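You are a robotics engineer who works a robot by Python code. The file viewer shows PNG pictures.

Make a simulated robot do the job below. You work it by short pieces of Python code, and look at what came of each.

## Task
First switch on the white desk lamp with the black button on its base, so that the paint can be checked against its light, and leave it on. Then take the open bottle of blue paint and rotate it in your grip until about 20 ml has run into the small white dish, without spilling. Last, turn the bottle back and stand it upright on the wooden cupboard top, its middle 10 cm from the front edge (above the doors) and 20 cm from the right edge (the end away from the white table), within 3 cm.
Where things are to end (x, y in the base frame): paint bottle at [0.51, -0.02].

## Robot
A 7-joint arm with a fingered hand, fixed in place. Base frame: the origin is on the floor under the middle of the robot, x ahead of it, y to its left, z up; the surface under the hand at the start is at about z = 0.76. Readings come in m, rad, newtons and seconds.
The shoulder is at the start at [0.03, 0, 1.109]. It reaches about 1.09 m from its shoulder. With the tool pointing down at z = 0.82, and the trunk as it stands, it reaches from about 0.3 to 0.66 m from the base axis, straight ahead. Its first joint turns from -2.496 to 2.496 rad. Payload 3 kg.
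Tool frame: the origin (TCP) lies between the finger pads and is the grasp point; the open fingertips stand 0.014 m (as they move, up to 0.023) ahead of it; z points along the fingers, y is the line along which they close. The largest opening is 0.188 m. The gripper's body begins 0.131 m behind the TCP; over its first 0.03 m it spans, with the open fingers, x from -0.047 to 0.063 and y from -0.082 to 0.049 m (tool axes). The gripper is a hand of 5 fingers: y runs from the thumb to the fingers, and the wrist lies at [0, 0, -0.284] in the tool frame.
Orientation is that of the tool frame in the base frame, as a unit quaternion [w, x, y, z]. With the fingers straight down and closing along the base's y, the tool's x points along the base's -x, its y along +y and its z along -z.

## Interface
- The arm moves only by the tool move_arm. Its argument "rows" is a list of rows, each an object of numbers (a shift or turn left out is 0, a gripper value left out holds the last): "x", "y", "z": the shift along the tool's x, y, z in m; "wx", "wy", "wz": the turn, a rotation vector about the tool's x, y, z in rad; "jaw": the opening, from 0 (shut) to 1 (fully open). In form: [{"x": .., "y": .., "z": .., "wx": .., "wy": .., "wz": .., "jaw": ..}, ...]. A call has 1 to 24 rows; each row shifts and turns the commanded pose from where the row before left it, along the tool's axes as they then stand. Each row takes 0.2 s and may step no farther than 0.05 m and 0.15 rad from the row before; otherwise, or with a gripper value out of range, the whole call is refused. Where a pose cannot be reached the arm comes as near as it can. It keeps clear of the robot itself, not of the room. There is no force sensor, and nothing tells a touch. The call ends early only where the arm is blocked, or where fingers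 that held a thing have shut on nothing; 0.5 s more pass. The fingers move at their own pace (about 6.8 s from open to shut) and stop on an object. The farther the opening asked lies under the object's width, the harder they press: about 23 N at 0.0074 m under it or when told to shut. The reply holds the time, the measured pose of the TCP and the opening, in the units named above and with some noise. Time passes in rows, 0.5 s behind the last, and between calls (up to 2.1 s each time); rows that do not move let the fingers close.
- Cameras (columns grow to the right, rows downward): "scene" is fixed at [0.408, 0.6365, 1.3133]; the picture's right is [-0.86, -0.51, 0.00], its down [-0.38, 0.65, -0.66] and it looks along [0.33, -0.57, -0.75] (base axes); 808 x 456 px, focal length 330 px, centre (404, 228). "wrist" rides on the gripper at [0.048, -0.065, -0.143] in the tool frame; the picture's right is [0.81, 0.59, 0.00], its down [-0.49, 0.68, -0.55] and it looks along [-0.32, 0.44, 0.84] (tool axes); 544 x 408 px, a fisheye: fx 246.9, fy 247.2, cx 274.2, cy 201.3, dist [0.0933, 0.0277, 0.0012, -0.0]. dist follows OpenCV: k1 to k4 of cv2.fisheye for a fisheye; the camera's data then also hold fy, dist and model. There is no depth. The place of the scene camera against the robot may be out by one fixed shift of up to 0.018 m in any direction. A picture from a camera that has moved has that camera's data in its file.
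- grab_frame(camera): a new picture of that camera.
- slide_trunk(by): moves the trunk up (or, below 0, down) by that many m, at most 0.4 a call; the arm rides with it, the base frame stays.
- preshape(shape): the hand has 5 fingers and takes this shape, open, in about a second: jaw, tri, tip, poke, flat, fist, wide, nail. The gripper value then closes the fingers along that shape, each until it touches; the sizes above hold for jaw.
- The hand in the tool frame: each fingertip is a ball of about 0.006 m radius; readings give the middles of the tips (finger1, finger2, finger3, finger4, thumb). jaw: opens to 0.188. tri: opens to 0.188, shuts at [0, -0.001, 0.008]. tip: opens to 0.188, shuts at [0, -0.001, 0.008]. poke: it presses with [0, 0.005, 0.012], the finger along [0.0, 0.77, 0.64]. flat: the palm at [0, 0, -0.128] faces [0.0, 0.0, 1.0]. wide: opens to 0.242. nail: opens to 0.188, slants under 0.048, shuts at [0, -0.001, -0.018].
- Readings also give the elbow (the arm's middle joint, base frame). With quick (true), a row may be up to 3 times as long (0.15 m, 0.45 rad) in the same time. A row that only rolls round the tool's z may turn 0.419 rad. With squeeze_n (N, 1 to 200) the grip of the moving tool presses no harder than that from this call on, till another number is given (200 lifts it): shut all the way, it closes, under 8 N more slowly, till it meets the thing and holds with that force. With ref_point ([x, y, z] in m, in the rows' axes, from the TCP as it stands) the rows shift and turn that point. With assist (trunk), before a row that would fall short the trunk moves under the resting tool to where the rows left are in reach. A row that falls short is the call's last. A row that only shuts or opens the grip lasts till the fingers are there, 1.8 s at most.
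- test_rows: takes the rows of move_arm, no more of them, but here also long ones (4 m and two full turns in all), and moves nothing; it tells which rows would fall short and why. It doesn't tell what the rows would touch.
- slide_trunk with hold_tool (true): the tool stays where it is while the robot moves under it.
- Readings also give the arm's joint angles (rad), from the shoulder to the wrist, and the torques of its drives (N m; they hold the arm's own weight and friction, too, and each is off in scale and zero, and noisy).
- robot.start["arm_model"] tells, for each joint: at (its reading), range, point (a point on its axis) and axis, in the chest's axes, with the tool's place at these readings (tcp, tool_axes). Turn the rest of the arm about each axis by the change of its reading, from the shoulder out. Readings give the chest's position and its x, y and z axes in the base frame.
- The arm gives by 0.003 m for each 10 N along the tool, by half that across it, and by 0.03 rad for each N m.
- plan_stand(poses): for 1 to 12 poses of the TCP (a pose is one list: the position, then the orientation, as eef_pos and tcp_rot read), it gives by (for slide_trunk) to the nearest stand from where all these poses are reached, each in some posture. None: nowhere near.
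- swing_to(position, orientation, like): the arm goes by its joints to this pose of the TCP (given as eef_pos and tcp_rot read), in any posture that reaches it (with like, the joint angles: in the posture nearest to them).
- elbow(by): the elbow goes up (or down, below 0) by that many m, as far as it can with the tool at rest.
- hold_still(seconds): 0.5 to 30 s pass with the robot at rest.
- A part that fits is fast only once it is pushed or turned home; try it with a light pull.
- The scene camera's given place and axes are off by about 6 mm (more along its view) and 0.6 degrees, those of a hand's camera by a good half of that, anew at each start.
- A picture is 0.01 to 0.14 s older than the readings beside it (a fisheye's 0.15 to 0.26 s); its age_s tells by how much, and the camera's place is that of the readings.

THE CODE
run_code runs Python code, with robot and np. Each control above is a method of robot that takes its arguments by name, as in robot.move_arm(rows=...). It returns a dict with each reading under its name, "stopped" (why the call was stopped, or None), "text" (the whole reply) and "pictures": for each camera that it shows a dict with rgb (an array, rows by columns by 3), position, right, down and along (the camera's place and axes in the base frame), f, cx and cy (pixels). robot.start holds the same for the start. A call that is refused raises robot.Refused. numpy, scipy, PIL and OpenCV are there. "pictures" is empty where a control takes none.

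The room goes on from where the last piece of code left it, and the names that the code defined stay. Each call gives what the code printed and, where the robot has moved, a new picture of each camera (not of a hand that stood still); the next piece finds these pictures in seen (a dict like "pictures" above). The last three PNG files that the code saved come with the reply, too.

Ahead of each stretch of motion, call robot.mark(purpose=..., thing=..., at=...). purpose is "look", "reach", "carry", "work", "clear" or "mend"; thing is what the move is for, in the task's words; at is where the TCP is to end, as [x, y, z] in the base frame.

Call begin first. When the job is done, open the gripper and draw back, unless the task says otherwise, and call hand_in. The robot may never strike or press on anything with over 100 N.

Request:
begin()

```text
The code runs in /workdir/runs/start0.
time: 0.0
eef_pos: [0.4507, 0.1229, 1.003]
tcp_rot: [0.0, -0.001, 1.0, 0.0]
grip_width: 0.1877
shape: jaw
fingertips: [[0.0945, -0.0304, 0.0082], [0.0587, 0.0802, 0.0086], [-0.0591, 0.0816, 0.0082], [-0.0953, -0.0311, 0.0088], [0.0001, -0.1001, 0.0078]]
joint angles: [-0.34, 0.199, 0.073, 0.433, -0.166, 0.272, -1.199]
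joint torques: [-0.38, -13.32, -2.38, -2.94, 0.09, -0.18, 0.1]
elbow: [0.329, 0.0725, 1.4766]
trunk travel left (down, up): [-0.217, 0.273]
chest position: [-0.0007, 0.0006, 1.1951]
chest axes: [[1.0, -0.0002, 0.0], [0.0002, 1.0, 0.0], [0.0, 0.0, 1.0]]
at 0 s; pictures: scene, wrist
```

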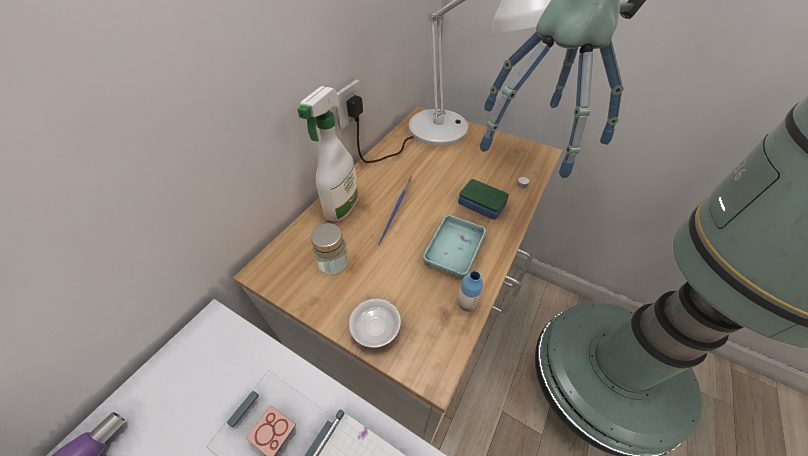

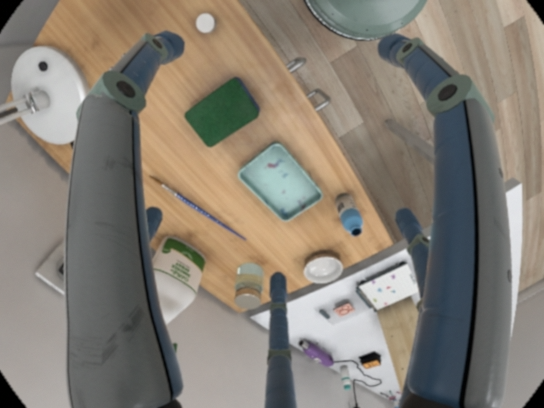

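```python
import cv2, json
from PIL import Image
s=robot.start
for k,v in s.items():
    if k!='pictures': print(k, v)
for c,p in s['pictures'].items():
    print(c,{k:v for k,v in p.items() if k!='rgb'})
print([m for m in dir(robot) if not m.startswith('_')])
S0=s['pictures']['scene'];W0=s['pictures']['wrist']
def crop(p,box,sc,name):
    im=Image.fromarray(p['rgb'] if isinstance(p,dict) else p).crop(box)
    im=im.resize((im.width*sc,im.height*sc),Image.BICUBIC); im.save(name)
crop(S0,(220,60,580,430),3,'a.png')
crop(W0,(0,0,544,408),2,'b.png')
```

```text
stopped None
text time: 0.0
eef_pos: [0.4507, 0.1229, 1.003]
tcp_rot: [0.0, -0.001, 1.0, 0.0]
grip_width: 0.1877
shape: jaw
fingertips: [[0.0945, -0.0304, 0.0082], [0.0587, 0.0802, 0.0086], [-0.0591, 0.0816, 0.0082], [-0.0953, -0.0311, 0.0088], [0.0001, -0.1001, 0.0078]]
joint angles: [-0.34, 0.199, 0.073, 0.433, -0.166, 0.272, -1.199]
joint torques: [-0.38, -13.32, -2.38, -2.94, 0.09, -0.18, 0.1]
elbow: [0.329, 0.0725, 1.4766]
trunk travel left (down, up): [-0.217, 0.273]
chest position: [-0.0007, 0.0006, 1.1951]
chest axes: [[1.0, -0.0002, 0.0], [0.0002, 1.0, 0.0], [0.0, 0.0, 1.0]]
time 0.0
eef_pos [0.4507, 0.1229, 1.003]
tcp_rot [0.0, -0.001, 1.0, 0.0]
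grip_width 0.1877
shape jaw
fingertips [[0.0945, -0.0304, 0.0082], [0.0587, 0.0802, 0.0086], [-0.0591, 0.0816, 0.0082], [-0.0953, -0.0311, 0.0088], [0.0001, -0.1001, 0.0078]]
joint angles [-0.34, 0.199, 0.073, 0.433, -0.166, 0.272, -1.199]
joint torques [-0.38, -13.32, -2.38, -2.94, 0.09, -0.18, 0.1]
elbow [0.329, 0.0725, 1.4766]
trunk travel left (down, up) [-0.217, 0.273]
chest position [-0.0007, 0.0006, 1.1951]
chest axes [[1.0, -0.0002, 0.0], [0.0002, 1.0, 0.0], [0.0, 0.0, 1.0]]
arm_model {'at': [-0.34069, 0.19862, 0.0733, 0.43319, -0.16668, 0.27157, -1.19834], 'range': [[-2.46091, 2.46091], [-0.41888, 0.64577], [-0.62832, 0.62832], [-0.29671, 0.64577], [-2.86234, 2.86234], [-0.68068, 0.68068], [-3.00197, 3.00197]], 'point': [[0.03, 0.0, -0.085], [0.0634, 0.0118, 0.1153], [0.1289, 0.0303, 0.2155], [0.3282, 0.0745, 0.2827], [0.3692, 0.0906, 0.2411], [0.4517, 0.1229, 0.0922], [0.4517, 0.1229, 0.0322]], 'axis': [[0.0, 0.0, -1.0], [-1.0026, 2.8275, 0.0], [1.5604, 0.5533, -1.1221], [-1.0133, 3.8391, 0.484], [0.6776, 0.2653, -0.6859], [-1.093, 2.7938, 0.0009], [0.0, 0.0003, -1.0]], 'slides': [False, False, False, False, False, False, False], 'tcp': [0.4517, 0.123, -0.1917], 'tool_axes': [[-1.0, -0.0005, 0.0], [-0.0005, 1.0, 0.0003], [0.0, 0.0003, -1.0]]}
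scene {'position': array([0.408 , 0.6365, 1.3133]), 'right': array([-0.8611, -0.5085,  0.    ]), 'down': array([-0.3826,  0.6479, -0.6586]), 'along': array([ 0.3349, -0.5671, -0.7525]), 'f': 329.8, 'cx': 404.0, 'cy': 228.0, 'age_s': 0.098}
wrist {'position': array([0.4037, 0.0584, 1.1457]), 'right': array([-8.101e-01,  5.863e-01, -4.000e-04]), 'down': array([0.4916, 0.6796, 0.5445]), 'along': array([ 0.3195,  0.4409, -0.8388]), 'f': 246.9, 'cx': 274.2, 'cy': 201.3, 'fy': 247.2, 'dist': array([ 0.0933,  0.0277,  0.0012, -0.    ]), 'model': 'fisheye', 'age_s': 0.225}
['Refused', 'start']
at 0 s; pictures: a.png, b.png
```

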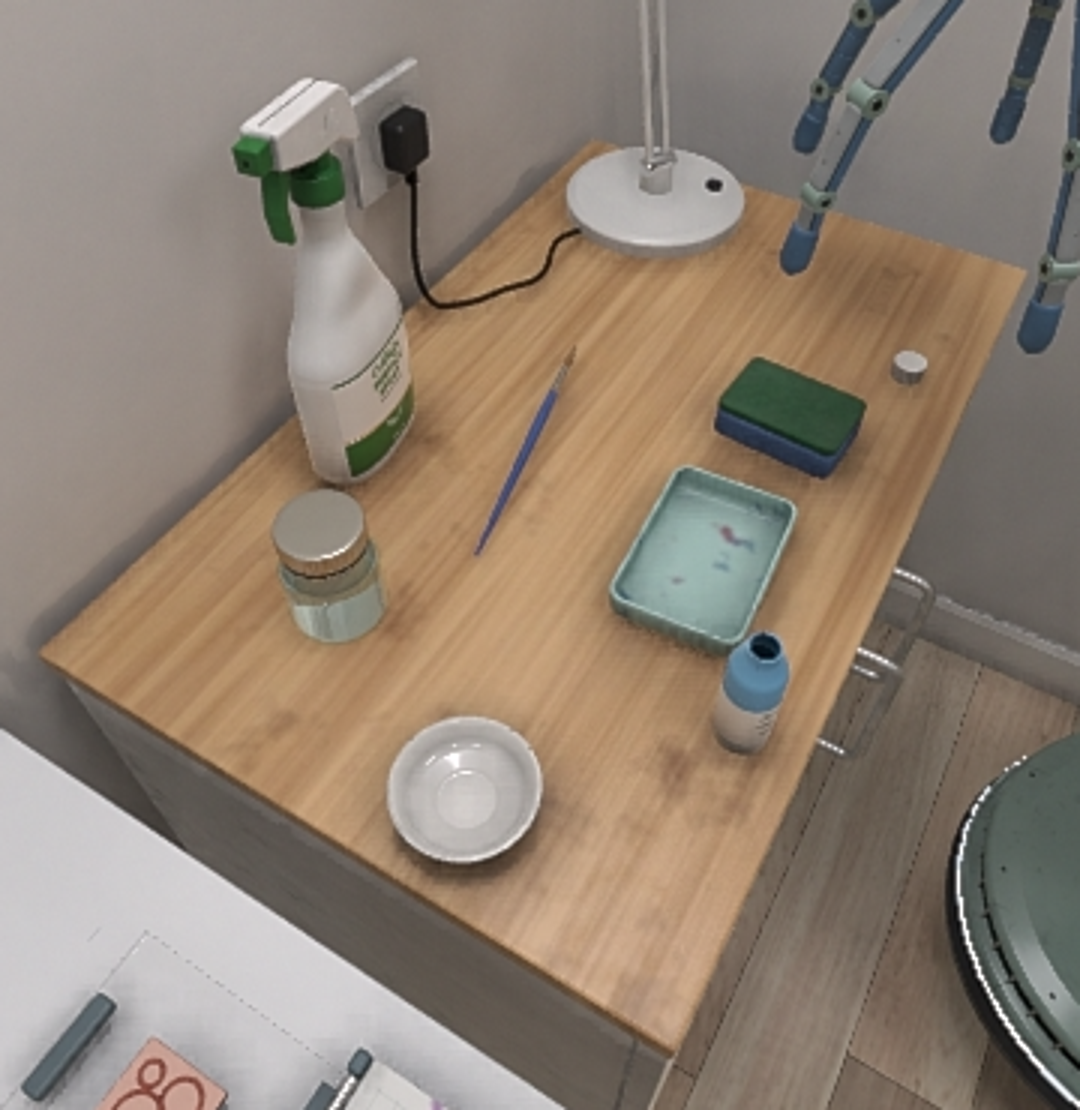

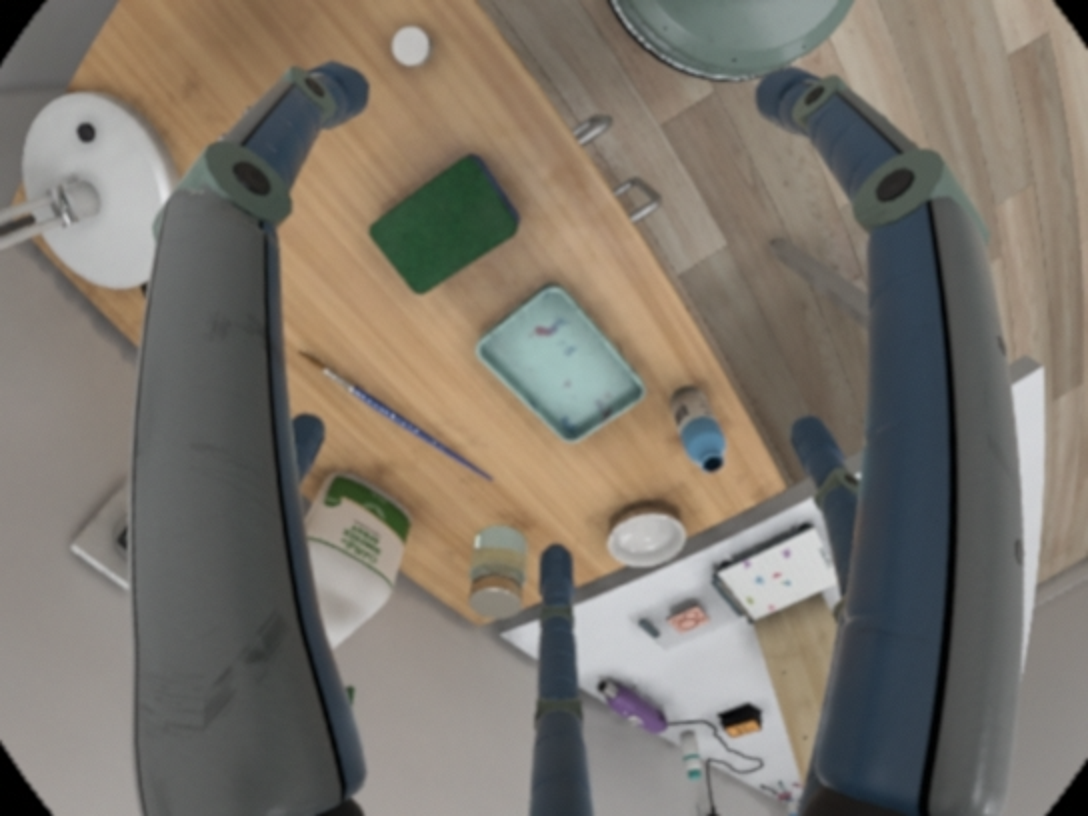

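```python
from scipy.spatial.transform import Rotation as Rot
np.set_printoptions(precision=4,suppress=True,linewidth=150)
def ray(p,u,v):
    if p.get('model')=='fisheye':
        K=np.array([[p['f'],0,p['cx']],[0,p['fy'],p['cy']],[0,0,1.]])
        xd=(u-p['cx'])/p['f']; yd=(v-p['cy'])/p['fy']; rd=np.hypot(xd,yd); th=rd; k=p['dist']
        for _ in range(30):
            f=th*(1+k[0]*th**2+k[1]*th**4+k[2]*th**6+k[3]*th**8)-rd
            th-=f/(1+3*k[0]*th**2+5*k[1]*th**4+7*k[2]*th**6+9*k[3]*th**8)
        d=np.array([np.sin(th)*xd/max(rd,1e-9),np.sin(th)*yd/max(rd,1e-9),np.cos(th)])
    else:
        d=np.array([(u-p['cx'])/p['f'],(v-p['cy'])/p['f'],1])
    w=d[0]*np.array(p['right'])+d[1]*np.array(p['down'])+d[2]*np.array(p['along'])
    return np.array(p['position']),w/np.linalg.norm(w)
def proj(p,X):
    d=np.array(X)-p['position']; x,y,z=d@p['right'],d@p['down'],d@p['along']
    if p.get('model')=='fisheye':
        r=np.hypot(x,y); th=np.arctan2(r,z);k=p['dist']; td=th*(1+k[0]*th**2+k[1]*th**4+k[2]*th**6+k[3]*th**8)
        return np.stack([p['cx']+p['f']*td*x/r,p['cy']+p['fy']*td*y/r],-1)
    return np.stack([p['cx']+p['f']*x/z,p['cy']+p['f']*y/z],-1)
def onz(p,u,v,z):
    o,d=ray(p,u,v); return o+d*(z-o[2])/d[2]
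def tri(obs):
    A=np.zeros((3,3));b=np.zeros(3);R=[]
    for p,u,v in obs:
        o,d=ray(p,u,v);M=np.eye(3)-np.outer(d,d);A+=M;b+=M@o;R.append((M,o))
    X=np.linalg.solve(A,b); return X,[round(float(np.linalg.norm(M@(X-o))),4) for M,o in R]
def sA(x,y): return (220+(x+.5)/3-.5,60+(y+.5)/3-.5)
def sB(x,y): return ((x+.5)/2-.5,(y+.5)/2-.5)
for n,a,b in [('button',(714,185),(86,132)),('cap',(910,361),(410,46)),('mouth',(765,647),(711,463)),('dish',(465,787),(647,538)),('brushend',(476,554),(493,480)),('brushtip',(576,345),(298,351)),('corner FL',(671,1052),(788,489)),('corner BL',(41,653),(480,627)),('sponge',(757,358),(370,232)),('lamp post',(657,165),(70,203))]:
    print(n,tri([(S0,*sA(*a)),(W0,*sB(*b))]))
for n,a in [('FL',(671,1052)),('BL',(41,653)),('FR',(1025,270)),('BR',(594,140)),('bottle base',(742,730))]:
    print(n,onz(S0,*sA(*a),0.76))
def Rq(q): return Rot.from_quat([q[1],q[2],q[3],q[0]]).as_matrix()
def qR(R):
    q=Rot.from_matrix(R).as_quat(); return [float(q[3]),float(q[0]),float(q[1]),float(q[2])]
R0=Rq(s['tcp_rot'])
for t in s['fingertips']:
    X=np.array(s['eef_pos'])+R0@t
    print(X,proj(S0,X),proj(W0,X))
crop(S0,(400,0,660,200),4,'a.png')
crop(S0,(430,250,510,330),10,'b.png')
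crop(W0,(290,180,390,300),8,'c.png')
```

```text
button (array([ 0.7023, -0.1816,  0.7895]), [0.0133, 0.0133])
cap (array([ 0.4607, -0.0288,  0.7948]), [0.0103, 0.0103])
mouth (array([0.4511, 0.3262, 0.8614]), [0.0078, 0.0078])
dish (array([0.5658, 0.4507, 0.79  ]), [0.01, 0.01])
brushend (array([0.6599, 0.2994, 0.7716]), [0.0112, 0.0112])
brushtip (array([0.7084, 0.0762, 0.7752]), [0.0119, 0.0119])
corner FL (array([0.4089, 0.5045, 0.7673]), [0.0092, 0.0092])
corner BL (array([0.8578, 0.5073, 0.7689]), [0.01, 0.01])
sponge (array([0.5631, 0.0459, 0.805 ]), [0.0107, 0.0107])
lamp post (array([ 0.7516, -0.1533,  0.8082]), [0.0146, 0.0146])
FL [0.4182 0.5029 0.76  ]
BL [0.8782 0.5019 0.76  ]
FR [ 0.4219 -0.2579  0.76  ]
BR [ 0.8862 -0.2617  0.76  ]
bottle base [0.4591 0.3195 0.76  ]
[0.3563 0.0923 0.9948] [603.5574 151.5862] [375.057   58.6861]
[0.3918 0.203  0.9944] [564.8876 183.6071] [392.1809 213.8643]
[0.5096 0.2046 0.9948] [487.9986 158.7253] [274.1664 275.8078]
[0.5461 0.092  0.9942] [491.5537 119.6919] [155.2377 214.1633]
[0.4508 0.0228 0.9952] [554.8387 115.9219] [171.9752  57.2625]
at 0 s; pictures: a.png, b.png, c.png
```

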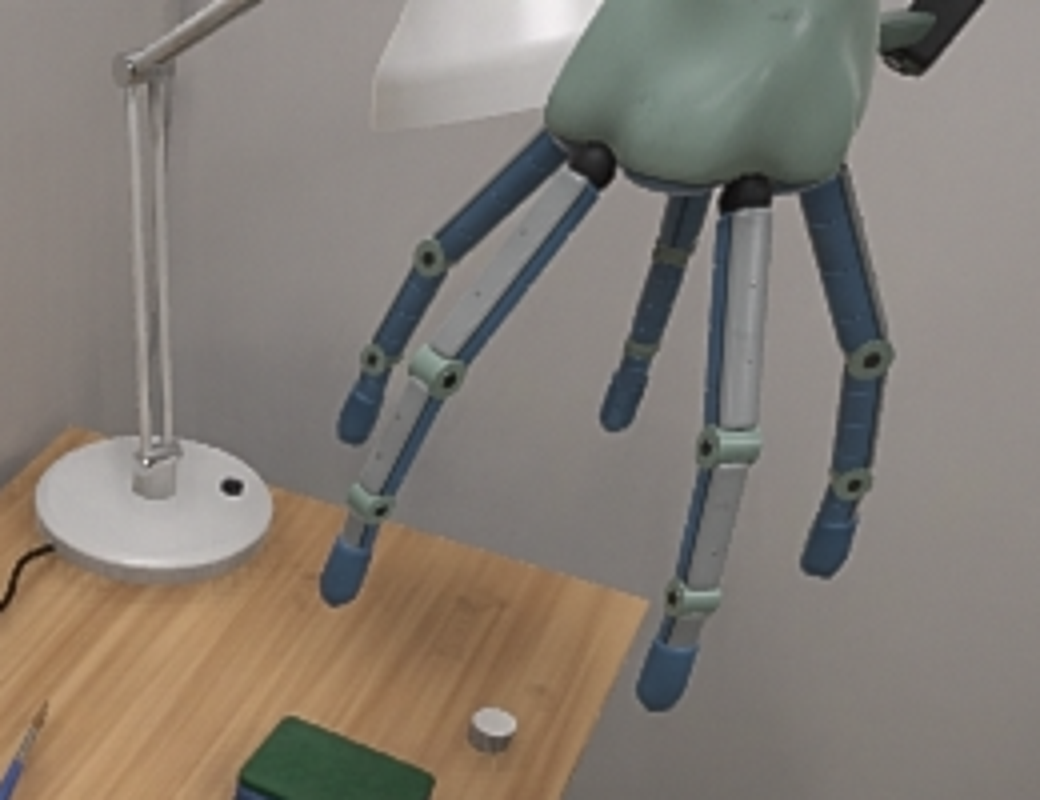

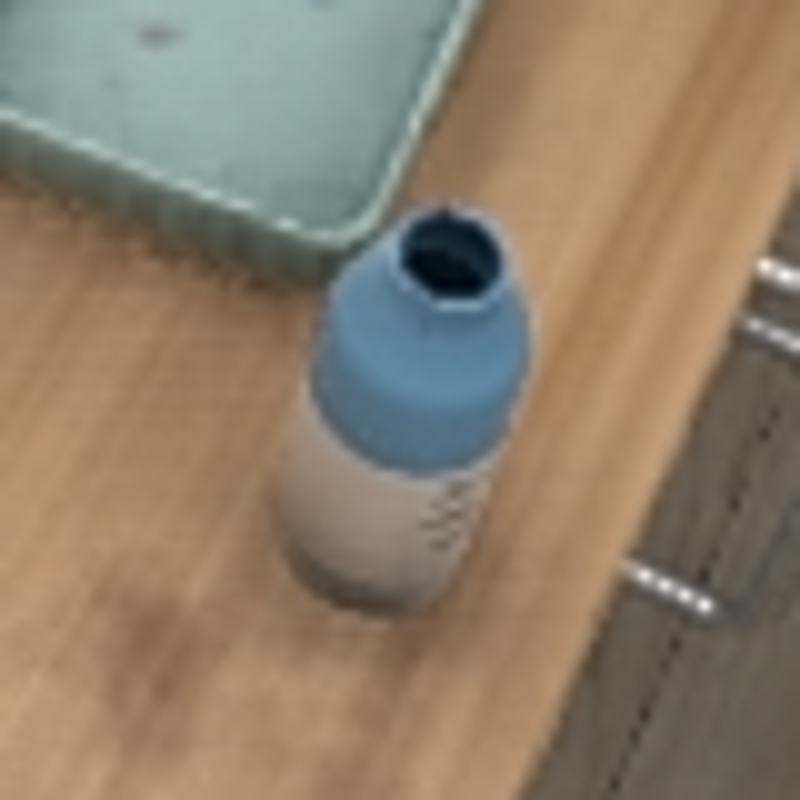

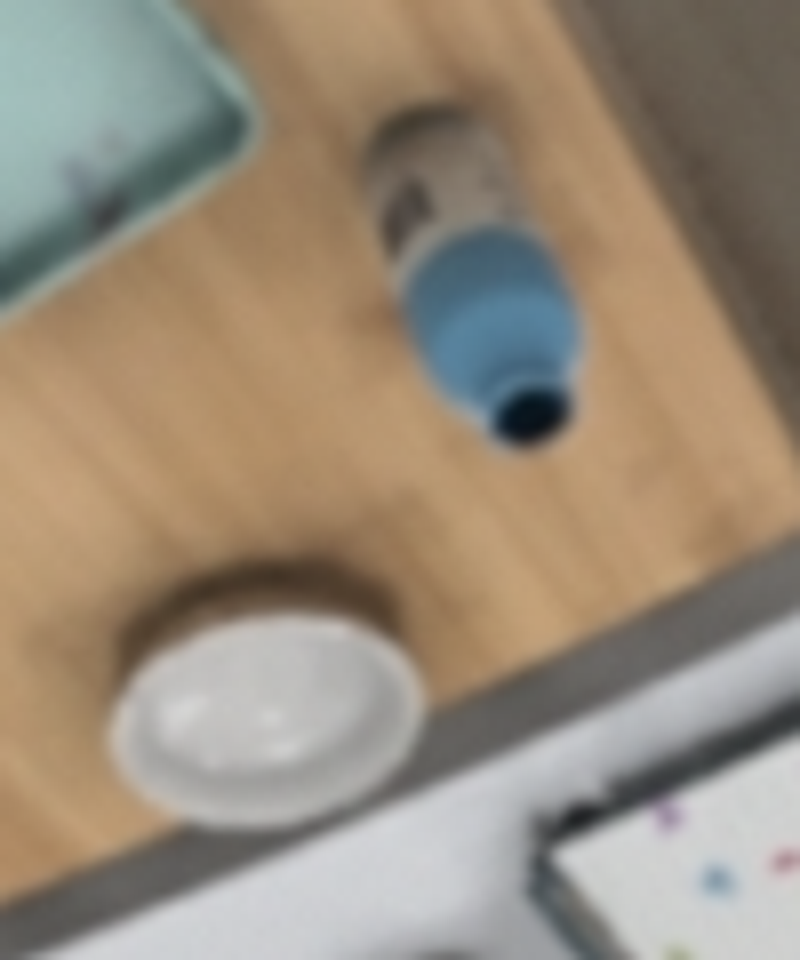

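```python
def avg(cam,n=6):
    ps=[robot.grab_frame(camera=cam) for _ in range(n)]
    p=dict(ps[-1]['pictures'][cam]); p['rgb']=np.mean([q['pictures'][cam]['rgb'].astype(float) for q in ps],0).round().astype(np.uint8)
    for k in ['position','right','down','along']: p[k]=np.mean([q['pictures'][cam][k] for q in ps],0)
    return p,ps
S0,ps=avg('scene');W0,pw=avg('wrist')
print(ps[-1]['text']); print(ps[-1].keys())
from PIL import ImageDraw
def tiles(items,name,r=16,sc=10,cols=4):
    W=2*r*sc
    sheet=Image.new('RGB',(W*cols,W*((len(items)+cols-1)//cols)))
    for i,(p,u,v) in enumerate(items):
        u0=int(round(u))-r;v0=int(round(v))-r
        im=Image.fromarray(p['rgb']).crop((u0,v0,u0+2*r,v0+2*r)).resize((W,W),Image.BICUBIC)
        d=ImageDraw.Draw(im);x=(u-u0+.5)*sc;y=(v-v0+.5)*sc
        d.line((x-6,y,x+6,y),fill=(255,0,0));d.line((x,y-6,x,y+6),fill=(255,0,0));d.text((2,2),f'{i}: {u:.1f},{v:.1f}',fill=(255,255,0))
        sheet.paste(im,(W*(i%cols),W*(i//cols)))
    sheet.save(name)
tS=[(605.1,139.6),(564.6,172.1),(484.4,146.4),(488.1,106.4),(553.6,103.4)]
tW=[sB(782,97),sB(808,433),sB(556,560),sB(308,430),sB(342,90)]
tiles([(S0,*t) for t in tS]+[(W0,*t) for t in tW],'a.png',r=20,sc=7)
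feat={'button':((714,185),(86,132)),'cap':((910,361),(410,46)),'mouth':((765,647),(711,463)),'dish':((465,787),(647,538)),'brushend':((476,554),(493,480)),'brushtip':((576,345),(298,351)),'FL':((671,1052),(788,489)),'BL':((41,653),(480,627)),'spot':((678,580),(567,383)),'spot2':((728,534),(544,331))}
it=[]
for n,(a,b) in feat.items(): it+=[(S0,*sA(*a)),(W0,*sB(*b))]
tiles(it,'b.png',r=14,sc=8,cols=6)
```

```text
taken
dict_keys(['stopped', 'text', 'taken', 'pictures'])
at 0 s; pictures: a.png, b.png
```

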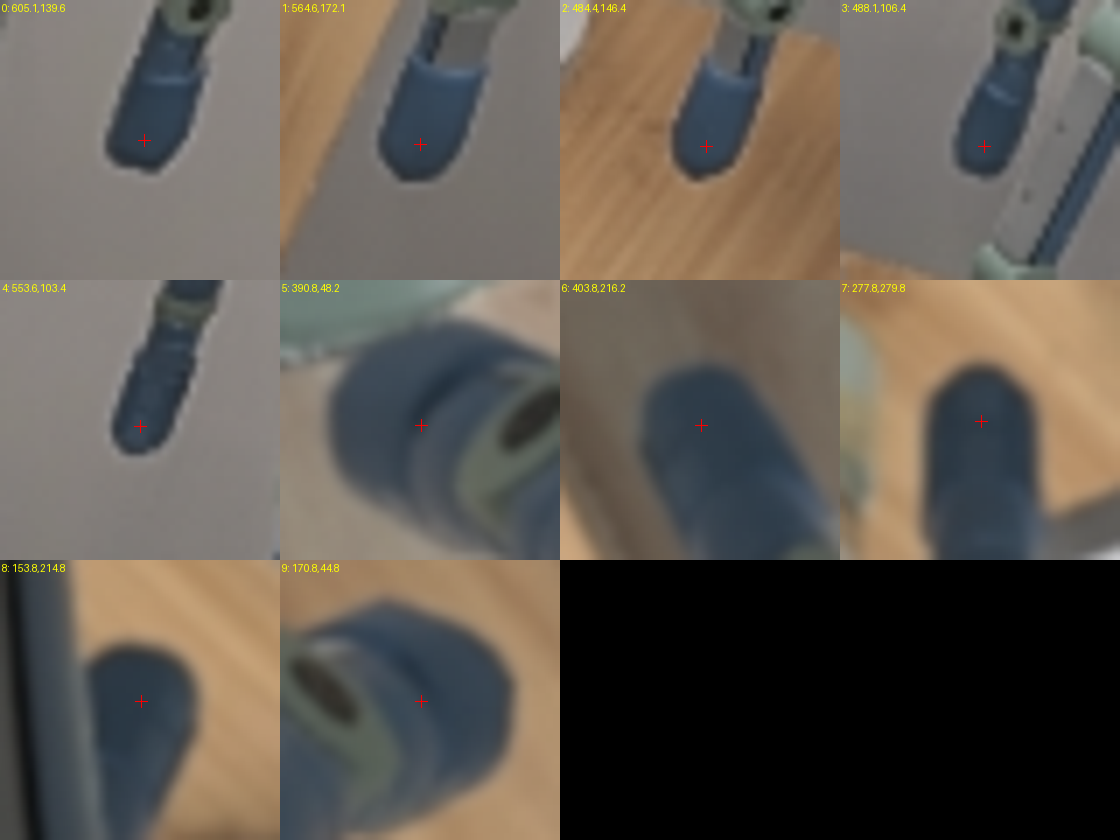

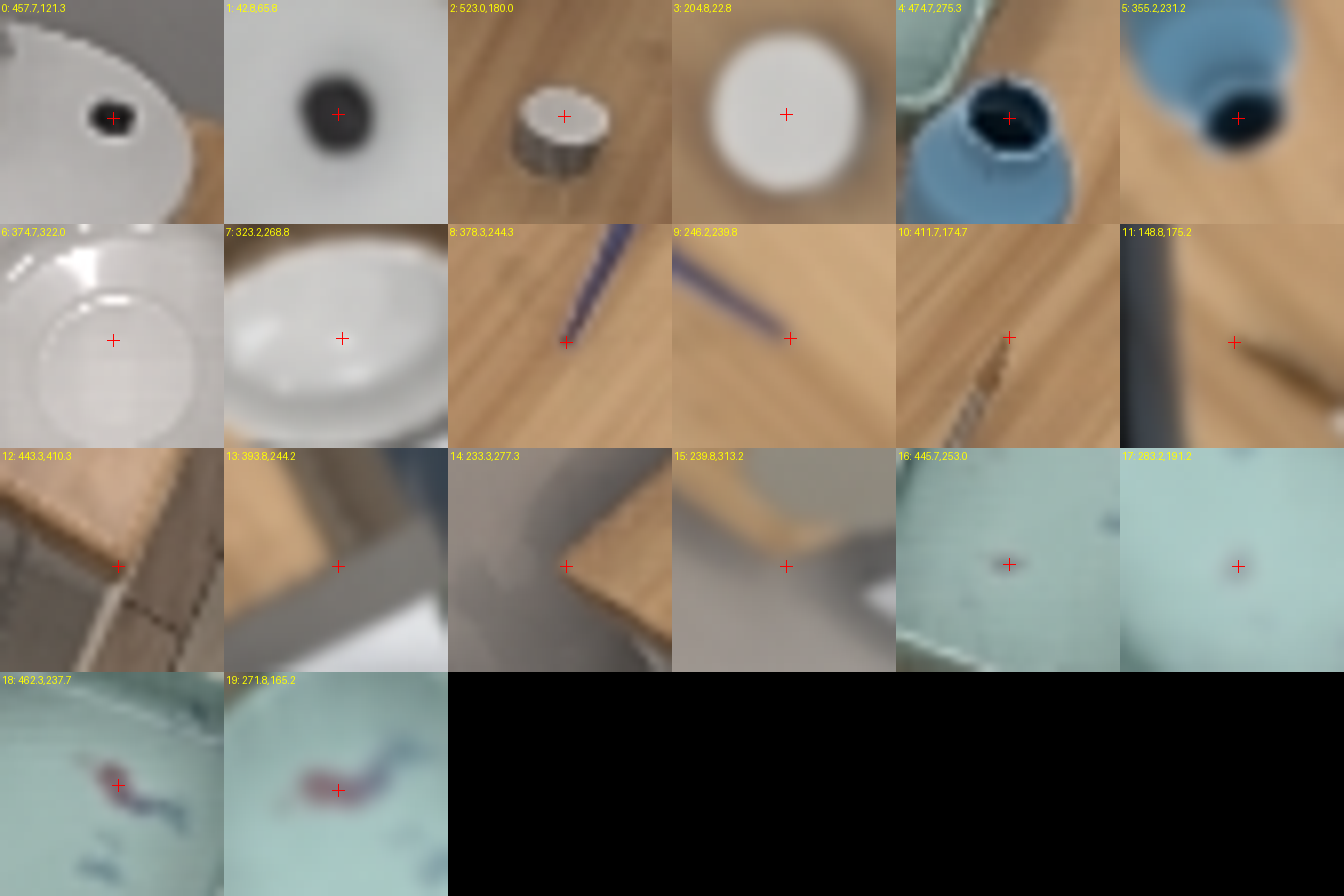

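```python
from scipy.optimize import least_squares
def corr(p,c):
    q=dict(p);A=np.stack([p['right'],p['down'],p['along']],1)
    U,_,Vt=np.linalg.svd(A);A=U@Vt
    q['position']=p['position']+A@c[:3];B=A@Rot.from_rotvec(c[3:]).as_matrix()
    q['right'],q['down'],q['along']=B[:,0],B[:,1],B[:,2];return q
isW=lambda p:p.get('model')=='fisheye'
OBS={} # name -> list (p,u,v,sig)
for n,(a,b) in feat.items(): OBS[n]=[(S0,*sA(*a),0.5),(W0,*sB(*b),0.6)]
OBS['FL']=[(S0,444.0,409.7,.7),(W0,393.8,244.2,.8)]
OBS['BL']=[(S0,233.0,277,.7),(W0,240.2,312.7,1.5)]
OBS['dish']=[(S0,*sA(465,787),1),(W0,*sB(647,538),1.5)]
KN=[] # known points (p,u,v,X,sig)
tipsJ=np.array([[0.095, -0.031, 0.008], [0.059, 0.081, 0.008], [-0.059, 0.081, 0.008], [-0.095, -0.031, 0.008], [0, -0.1, 0.008]])
P0=np.array([0.451,0.123,1.003])
for t,a,b,sg in zip(tipsJ,tS,tW,[12,7,3,4,12]):
    X=P0+R0@t; KN.append((S0,*a,X,1.2)); KN.append((W0,*b,X,sg))
ZP={'FL':(0.76,.004),'BL':(0.76,.004),'brushend':(0.762,.004)}
def BA(verbose=True):
    global CS,CW,PT
    names=list(OBS)
    x0=np.concatenate([np.zeros(12)]+[tri([o[:3] for o in OBS[n]])[0] for n in names])
    def res(x):
        cs,cw=x[:6],x[6:12];r=[cs[:3]/0.012,cs[3:]/0.007,cw[:3]/0.003,cw[3:]/0.004]
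        cache={}
        def C(p):
            if id(p) not in cache: cache[id(p)]=corr(p,cw if isW(p) else cs)
            return cache[id(p)]
        for i,n in enumerate(names):
            X=x[12+3*i:15+3*i]
            for p,u,v,sg in OBS[n]: r.append((proj(C(p),X)-[u,v])/sg)
            if n in ZP: r.append([(X[2]-ZP[n][0])/ZP[n][1]])
        g=lambda n:x[12+3*names.index(n):15+3*names.index(n)]
        r.append([(g('FL')[2]-g('BL')[2])/0.0005,(g('FL')[2]+0.002-g('brushend')[2])/0.001])
        for p,u,v,X,sg in KN: r.append((proj(C(p),X)-[u,v])/sg)
        return np.concatenate(r)
    o=least_squares(res,x0,loss='soft_l1');x=o.x;CS,CW=x[:6],x[6:12]
    sd=np.sqrt(np.diag(np.linalg.inv(o.jac.T@o.jac)))
    PT={n:x[12+3*i:15+3*i] for i,n in enumerate(names)}
    if verbose:
        print('CS',CS,'CW',CW,'cost',o.cost)
        for i,n in enumerate(names): print(n,PT[n],sd[12+3*i:15+3*i],[np.round(proj(C_(p),PT[n])-[u,v],1).tolist() for p,u,v,_ in OBS[n]])
        print([np.round(proj(C_(p),X)-[u,v],1).tolist() for p,u,v,X,_ in KN])
def C_(p): return corr(p,CW if isW(p) else CS)
BA()
for n,a in [('FL',(671,1052)),('BL',(41,653)),('FR',(1025,270)),('BR',(594,140)),('bottle base',(742,730))]:
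    print(n,onz(C_(S0),*sA(*a),PT['FL'][2]))
```

```text
CS [ 0.007   0.0091  0.0178 -0.0112  0.0057 -0.0006] CW [-0.0034 -0.      0.0086 -0.0003 -0.0025 -0.0016] cost 7.495975979104996
button [ 0.6959 -0.1756  0.7785] [0.0044 0.0053 0.0052] [[0.0, 0.0], [-0.0, 0.0]]
cap [ 0.4591 -0.0308  0.773 ] [0.0018 0.0031 0.0039] [[0.3, 0.2], [-0.2, 0.2]]
mouth [0.4491 0.329  0.8514] [0.0014 0.0024 0.0019] [[-0.2, -0.1], [0.3, -0.2]]
dish [0.5623 0.4495 0.7823] [0.0027 0.0036 0.0041] [[0.1, 0.1], [-0.3, 0.2]]
brushend [0.6548 0.2996 0.7626] [0.0024 0.0026 0.0021] [[0.1, 0.1], [-0.1, 0.1]]
brushtip [0.7023 0.0789 0.7651] [0.0031 0.0024 0.0033] [[-0.1, -0.1], [0.1, -0.1]]
FL [0.4079 0.5029 0.7606] [0.0021 0.0037 0.0021] [[0.2, 0.2], [-0.8, 0.1]]
BL [0.8487 0.5025 0.7606] [0.0048 0.0043 0.0021] [[0.0, 0.0], [-0.2, 0.1]]
spot [0.5278 0.2495 0.7625] [0.0017 0.0022 0.0025] [[-0.1, -0.1], [0.1, -0.1]]
spot2 [0.5148 0.1968 0.7629] [0.0017 0.0021 0.0026] [[0.0, 0.0], [-0.0, 0.0]]
[[-0.8, -0.3], [-3.2, 2.0], [-0.5, -0.2], [-1.2, -0.5], [0.3, -0.2], [0.2, -1.2], [0.6, 0.4], [0.8, 0.6], [0.0, 0.2], [1.9, 4.2]]
FL [0.4087 0.5041 0.7606]
BL [0.8476 0.5027 0.7606]
FR [ 0.4097 -0.2194  0.7606]
BR [ 0.8483 -0.2176  0.7606]
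bottle base [0.4473 0.3285 0.7606]
at 0 s; pictures: none, as the robot has not moved
```

```python
Sc=C_(S0);Wc=C_(W0)
print('post',tri([(Sc,*sA(657,165)),(Wc,*sB(70,203))]))
def ony(p,u,v,y):
    o,d=ray(p,u,v); return o+d*(y-o[1])/d[1]
for n,uv in [('joint',(431.5,17)),('arm',(460,0)),('shadeL',(492.5,32)),('shade mid',(535,26)),('shadeLtop',(501,0))]:
    print(n,[ony(Sc,*uv,y) for y in (-0.25,-0.2,-0.15,-0.1,-0.05,0)])
crop(S0,(395,0,575,155),6,'a.png')
crop(W0,(0,0,140,200),5,'b.png')
crop(S0,(340,288,410,358),14,'c.png')
```

```text
post (array([ 0.7427, -0.1458,  0.799 ]), [0.0013, 0.0013])
joint [array([ 0.8349, -0.25  ,  0.9989]), array([ 0.8104, -0.2   ,  1.0157]), array([ 0.7859, -0.15  ,  1.0325]), array([ 0.7614, -0.1   ,  1.0493]), array([ 0.7369, -0.05  ,  1.0661]), array([0.7124, 0.    , 1.0829])]
arm [array([ 0.761 , -0.25  ,  1.0468]), array([ 0.7407, -0.2   ,  1.0608]), array([ 0.7204, -0.15  ,  1.0749]), array([ 0.7001, -0.1   ,  1.0889]), array([ 0.6799, -0.05  ,  1.103 ]), array([0.6596, 0.    , 1.1171])]
shadeL [array([ 0.6664, -0.25  ,  0.993 ]), array([ 0.6515, -0.2   ,  1.0102]), array([ 0.6366, -0.15  ,  1.0273]), array([ 0.6217, -0.1   ,  1.0444]), array([ 0.6068, -0.05  ,  1.0615]), array([0.5919, 0.    , 1.0786])]
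shade mid [array([ 0.5705, -0.25  ,  1.0223]), array([ 0.561 , -0.2   ,  1.0378]), array([ 0.5516, -0.15  ,  1.0532]), array([ 0.5421, -0.1   ,  1.0687]), array([ 0.5327, -0.05  ,  1.0841]), array([0.5232, 0.    , 1.0996])]
shadeLtop [array([ 0.6607, -0.25  ,  1.0606]), array([ 0.6462, -0.2   ,  1.0738]), array([ 0.6316, -0.15  ,  1.0871]), array([ 0.617 , -0.1   ,  1.1004]), array([ 0.6024, -0.05  ,  1.1137]), array([0.5878, 0.    , 1.1269])]
at 0 s; pictures: a.png, b.png, c.png
```

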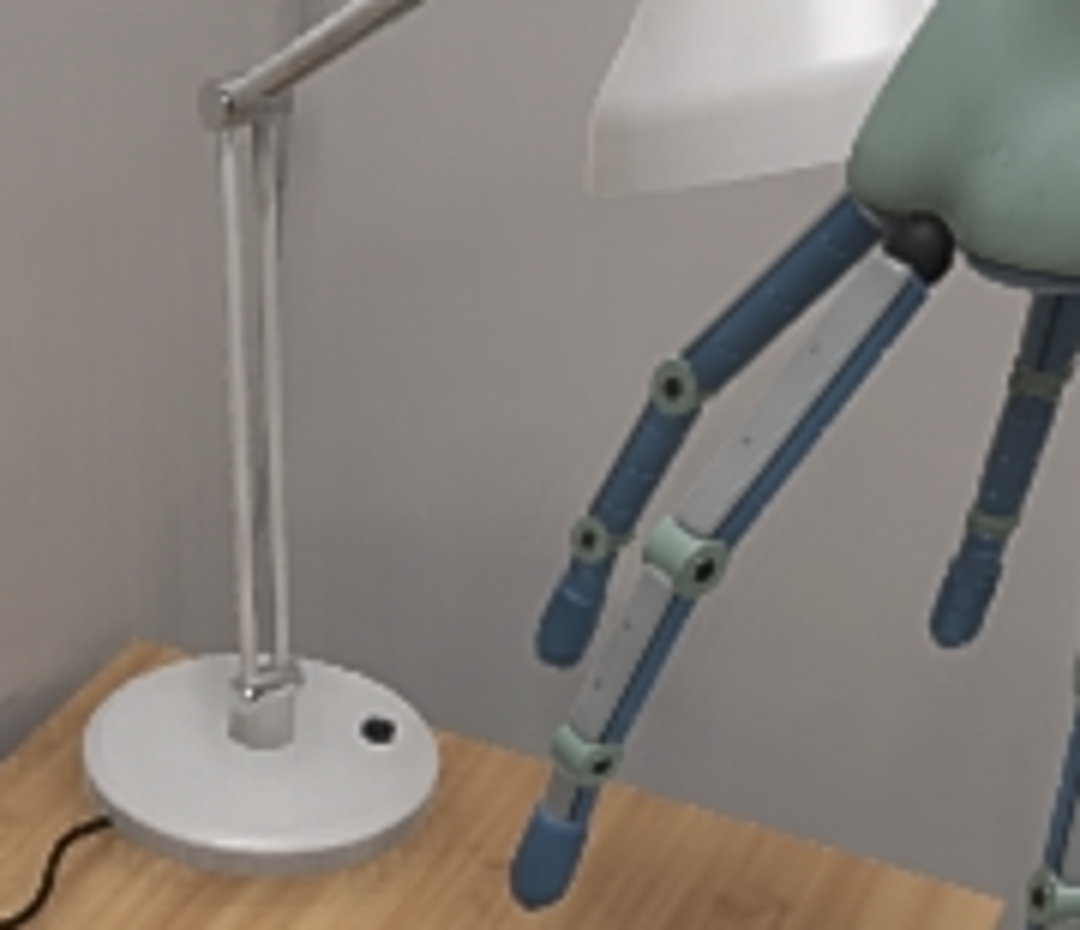

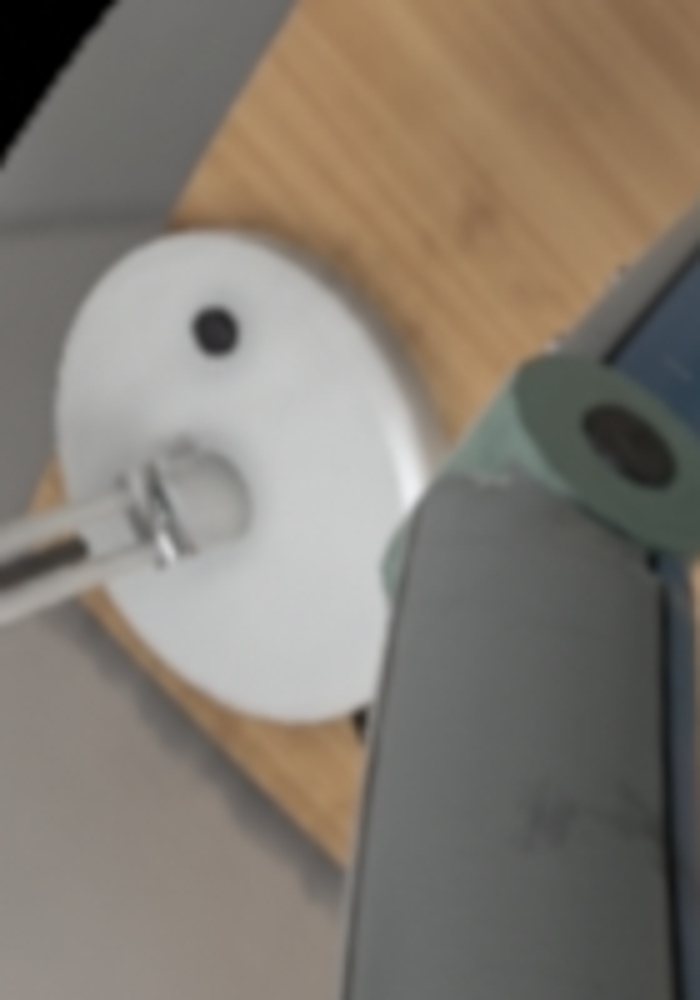

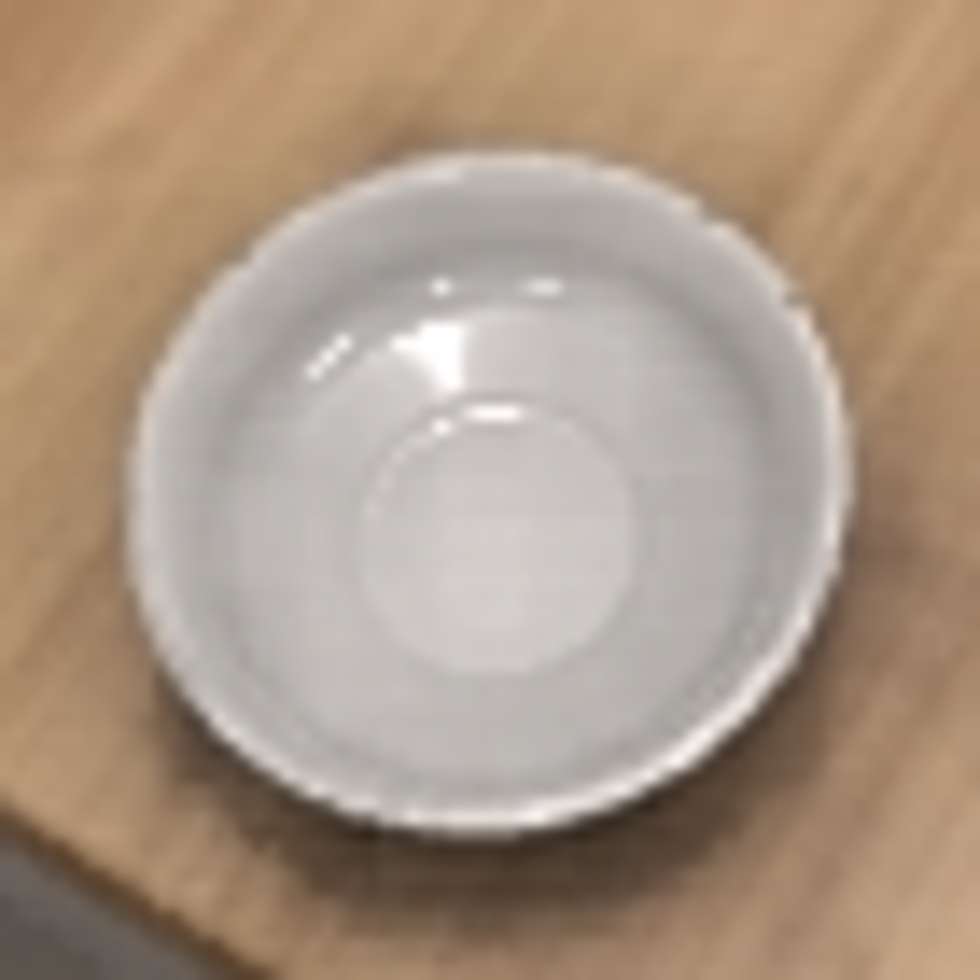

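```python
o1,d1=ray(Wc,150/5,510/5);o2,d2=ray(Wc,0,575/5);n=np.cross(d1,d2)
o,d=ray(Sc,395+247/6,103/6);J=o+d*((o1-o)@n)/(d@n);print('joint',J)
AM=s['arm_model']
at=np.array(AM['at']);rng=np.array(AM['range']);AP=np.array(AM['point']);AX=np.array(AM['axis'])
def fk(q,chz=1.195):
    R=np.eye(3);t=np.zeros(3);pts=[]
    for i in range(7):
        pts.append(R@AP[i]+t)
        Ri=Rot.from_rotvec(AX[i]*(q[i]-at[i])).as_matrix()
        t=t+R@(AP[i]-Ri@AP[i]);R=R@Ri
    off=np.array([0,0,chz])
    return R@np.array(AM['tcp'])+t+off,R@np.array(AM['tool_axes']).T,np.array(pts)+off
gear=np.linalg.norm(AX,axis=1)
def ik(P,R,q0,chz=1.195):
    def r(q):
        p,Rr,_=fk(q,chz);return np.concatenate([(p-P)*10,Rot.from_matrix(Rr@R.T).as_rotvec()*3,0.02*(q-q0)*gear])
    o=least_squares(r,np.clip(q0,rng[:,0]+1e-4,rng[:,1]-1e-4),bounds=(rng[:,0],rng[:,1]));return o.x,np.linalg.norm(o.fun[:6])
def ori(head,pitch,roll=0):
    # tool z heads 'head' deg, 'pitch' deg under the horizontal; roll 0: tool +y is on the lower side
    h,p=np.radians(head),np.radians(pitch);H=np.array([np.cos(h),np.sin(h),0]);Z=np.array([0,0,1.])
    z=H*np.cos(p)-Z*np.sin(p);y=-H*np.sin(p)-Z*np.cos(p);x=np.cross(y,z)
    return np.stack([x,y,z],1)@Rot.from_rotvec([0,0,np.radians(roll)]).as_matrix()
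B=PT['button']
for chz in (1.195,1.1,1.0):
  for head,pitch in [(-45,40),(-55,40),(-65,40),(-55,50),(-70,50)]:
    R=ori(head,pitch);q,e=ik(B-R@[0,0.005,0.012],R,at,chz);pts=fk(q,chz)[2]
    print(chz,head,pitch,q,round(e,3),pts[3],pts[5])
```

```text
joint [ 0.7725 -0.1468  1.0351]
1.195 -45 40 [ 0.0166  0.5943 -0.0386  0.0788 -1.0993  0.2234 -1.5461] 0.275 [0.3233 0.0039 1.1219] [ 0.5109 -0.0254  0.9883]
1.195 -55 40 [-0.0192  0.5863 -0.0378  0.0773 -1.0525  0.2681 -1.4614] 0.467 [0.3275 0.0142 1.1281] [ 0.5188 -0.0075  0.9984]
1.195 -65 40 [-0.0434  0.578  -0.0365  0.0754 -1.0005  0.3072 -1.3858] 0.681 [0.3315 0.0211 1.1347] [0.5263 0.0049 1.0094]
1.195 -55 50 [ 0.0297  0.5652 -0.0253  0.0653 -0.7453  0.2758 -1.7717] 0.458 [ 0.3389 -0.0049  1.145 ] [ 0.5369 -0.0324  1.0269]
1.195 -70 50 [-0.0001  0.5566 -0.0264  0.0658 -0.7503  0.3236 -1.5551] 0.734 [0.3431 0.0047 1.1521] [ 0.5446 -0.0166  1.0388]
1.1 -45 40 [-0.0207  0.4702 -0.0366  0.2238 -1.3129  0.2152 -1.2219] 0.0 [0.3739 0.0152 1.1335] [ 0.5379 -0.0176  0.9726]
1.1 -55 40 [-0.0423  0.5343 -0.0342  0.076  -0.9463  0.3223 -1.6175] 0.061 [0.3523 0.0209 1.0761] [0.5606 0.0054 0.9748]
1.1 -65 40 [-0.0619  0.5292 -0.035   0.0732 -0.9289  0.3608 -1.5177] 0.303 [0.3539 0.0276 1.0805] [0.5648 0.0173 0.984 ]
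1.1 -55 50 [ 0.0156  0.5106 -0.0232  0.0652 -0.6728  0.3378 -1.8895] 0.1 [ 0.3623 -0.0017  1.0968] [ 0.5765 -0.0249  1.0106]
1.1 -70 50 [-0.0129  0.506  -0.0258  0.065  -0.7048  0.382  -1.6567] 0.406 [0.3638 0.0087 1.101 ] [ 0.5802 -0.0084  1.0188]
1.0 -45 40 [ 0.1142  0.3562 -0.1937  0.312  -1.1226  0.2062 -1.1879] 0.0 [0.3776 0.0208 1.136 ] [ 0.5379 -0.0176  0.9726]
1.0 -55 40 [-0.0468  0.3871 -0.0494  0.2424 -1.0456  0.2868 -1.3745] 0.0 [0.3835 0.029  1.1121] [0.5677 0.0074 0.9726]
1.0 -65 40 [-0.0741  0.4685 -0.0324  0.0764 -0.8691  0.4145 -1.6559] 0.036 [0.3732 0.0322 1.0351] [0.5969 0.0259 0.9732]
1.0 -55 50 [-0.0149  0.3827 -0.007   0.1891 -0.7169  0.3146 -1.8064] 0.001 [0.3852 0.0033 1.1166] [ 0.5889 -0.023   1.0084]
1.0 -70 50 [-0.0192  0.448  -0.0254  0.0648 -0.6687  0.4414 -1.7677] 0.193 [0.379  0.011  1.0544] [ 0.6064 -0.0034  1.0099]
at 0 s; pictures: none, as the robot has not moved
```

```python
robot.mark(purpose='reach',thing='black button of the desk lamp',at=[0.693,-0.172,0.82])
r=robot.preshape(shape='poke');print(r['text'])
r=robot.slide_trunk(by=-0.14);print(r['text'])
last=r
```

```text
time: 1.6
eef_pos: [0.4507, 0.123, 1.0031]
tcp_rot: [0.0, -0.001, 1.0, 0.0]
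grip_width: 0.0003
shape: poke
fingertips: [[0.0134, -0.0049, -0.0463], [0.0088, 0.0124, -0.0481], [-0.009, 0.0124, -0.048], [-0.012, -0.0038, -0.0458], [0.0005, 0.0027, 0.0071]]
joint angles: [-0.34, 0.199, 0.073, 0.433, -0.166, 0.272, -1.199]
joint torques: [-0.21, -12.53, -1.82, -2.78, 0.07, 0.02, 0.13]
elbow: [0.329, 0.0725, 1.4766]
trunk travel left (down, up): [-0.217, 0.273]
chest position: [-0.0007, 0.0006, 1.1951]
chest axes: [[1.0, 0.0, 0.0], [0.0, 1.0, 0.0], [0.0, 0.0, 1.0]]
time: 3.9
eef_pos: [0.4516, 0.1236, 0.8637]
tcp_rot: [0.0, -0.001, 1.0, 0.0]
grip_width: 0.0003
shape: poke
fingertips: [[0.015, -0.0051, -0.0504], [0.0088, 0.012, -0.0509], [-0.0094, 0.0119, -0.051], [-0.0155, -0.0053, -0.0496], [0.0003, 0.0004, 0.0081]]
joint angles: [-0.342, 0.197, 0.075, 0.433, -0.169, 0.272, -1.197]
joint torques: [0.0, -12.05, -2.09, -2.7, 0.04, 0.11, 0.07]
elbow: [0.3279, 0.0724, 1.3388]
trunk travel left (down, up): [-0.077, 0.413]
chest position: [-0.0001, 0.0001, 1.053]
chest axes: [[1.0, 0.0, 0.0], [0.0, 1.0, 0.0], [0.0, 0.0, 1.0]]
at 4 s; pictures: scene, wrist
```

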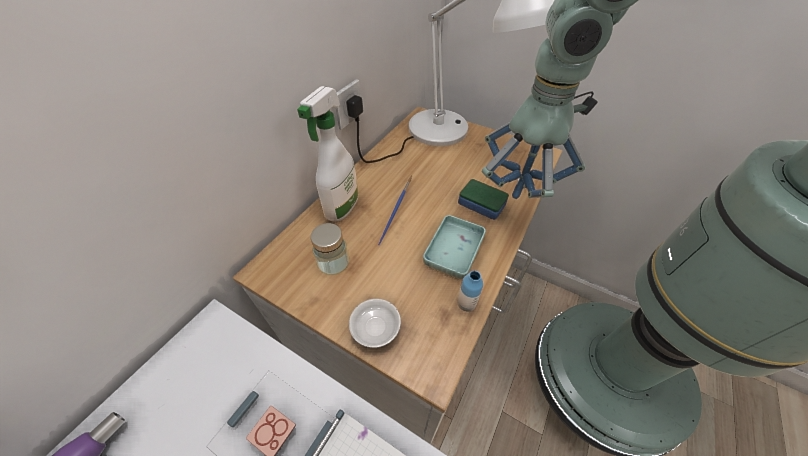

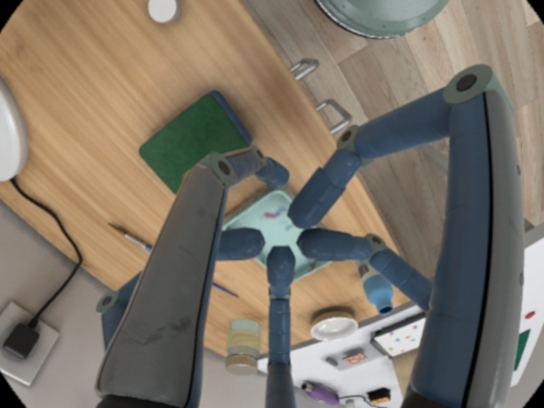

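```python
S1,_=avg('scene');W1,_=avg('wrist')
crop(S1,(460,0,660,210),5,'a.png')
names=['cap','mouth','dish','brushend','brushtip','FL','spot2']
tiles([(W1,*proj(C_(W1),PT[n])) for n in names],'b.png',r=26,sc=6)
R1=Rq(last['tcp_rot']);P1=np.array(last['eef_pos'])
tiles([(p,*proj(C_(p),P1+R1@t)) for p in (S1,W1) for t in last['fingertips']],'c.png',r=26,sc=5,cols=5)
```

```text
at 4 s; pictures: a.png, b.png, c.png
```

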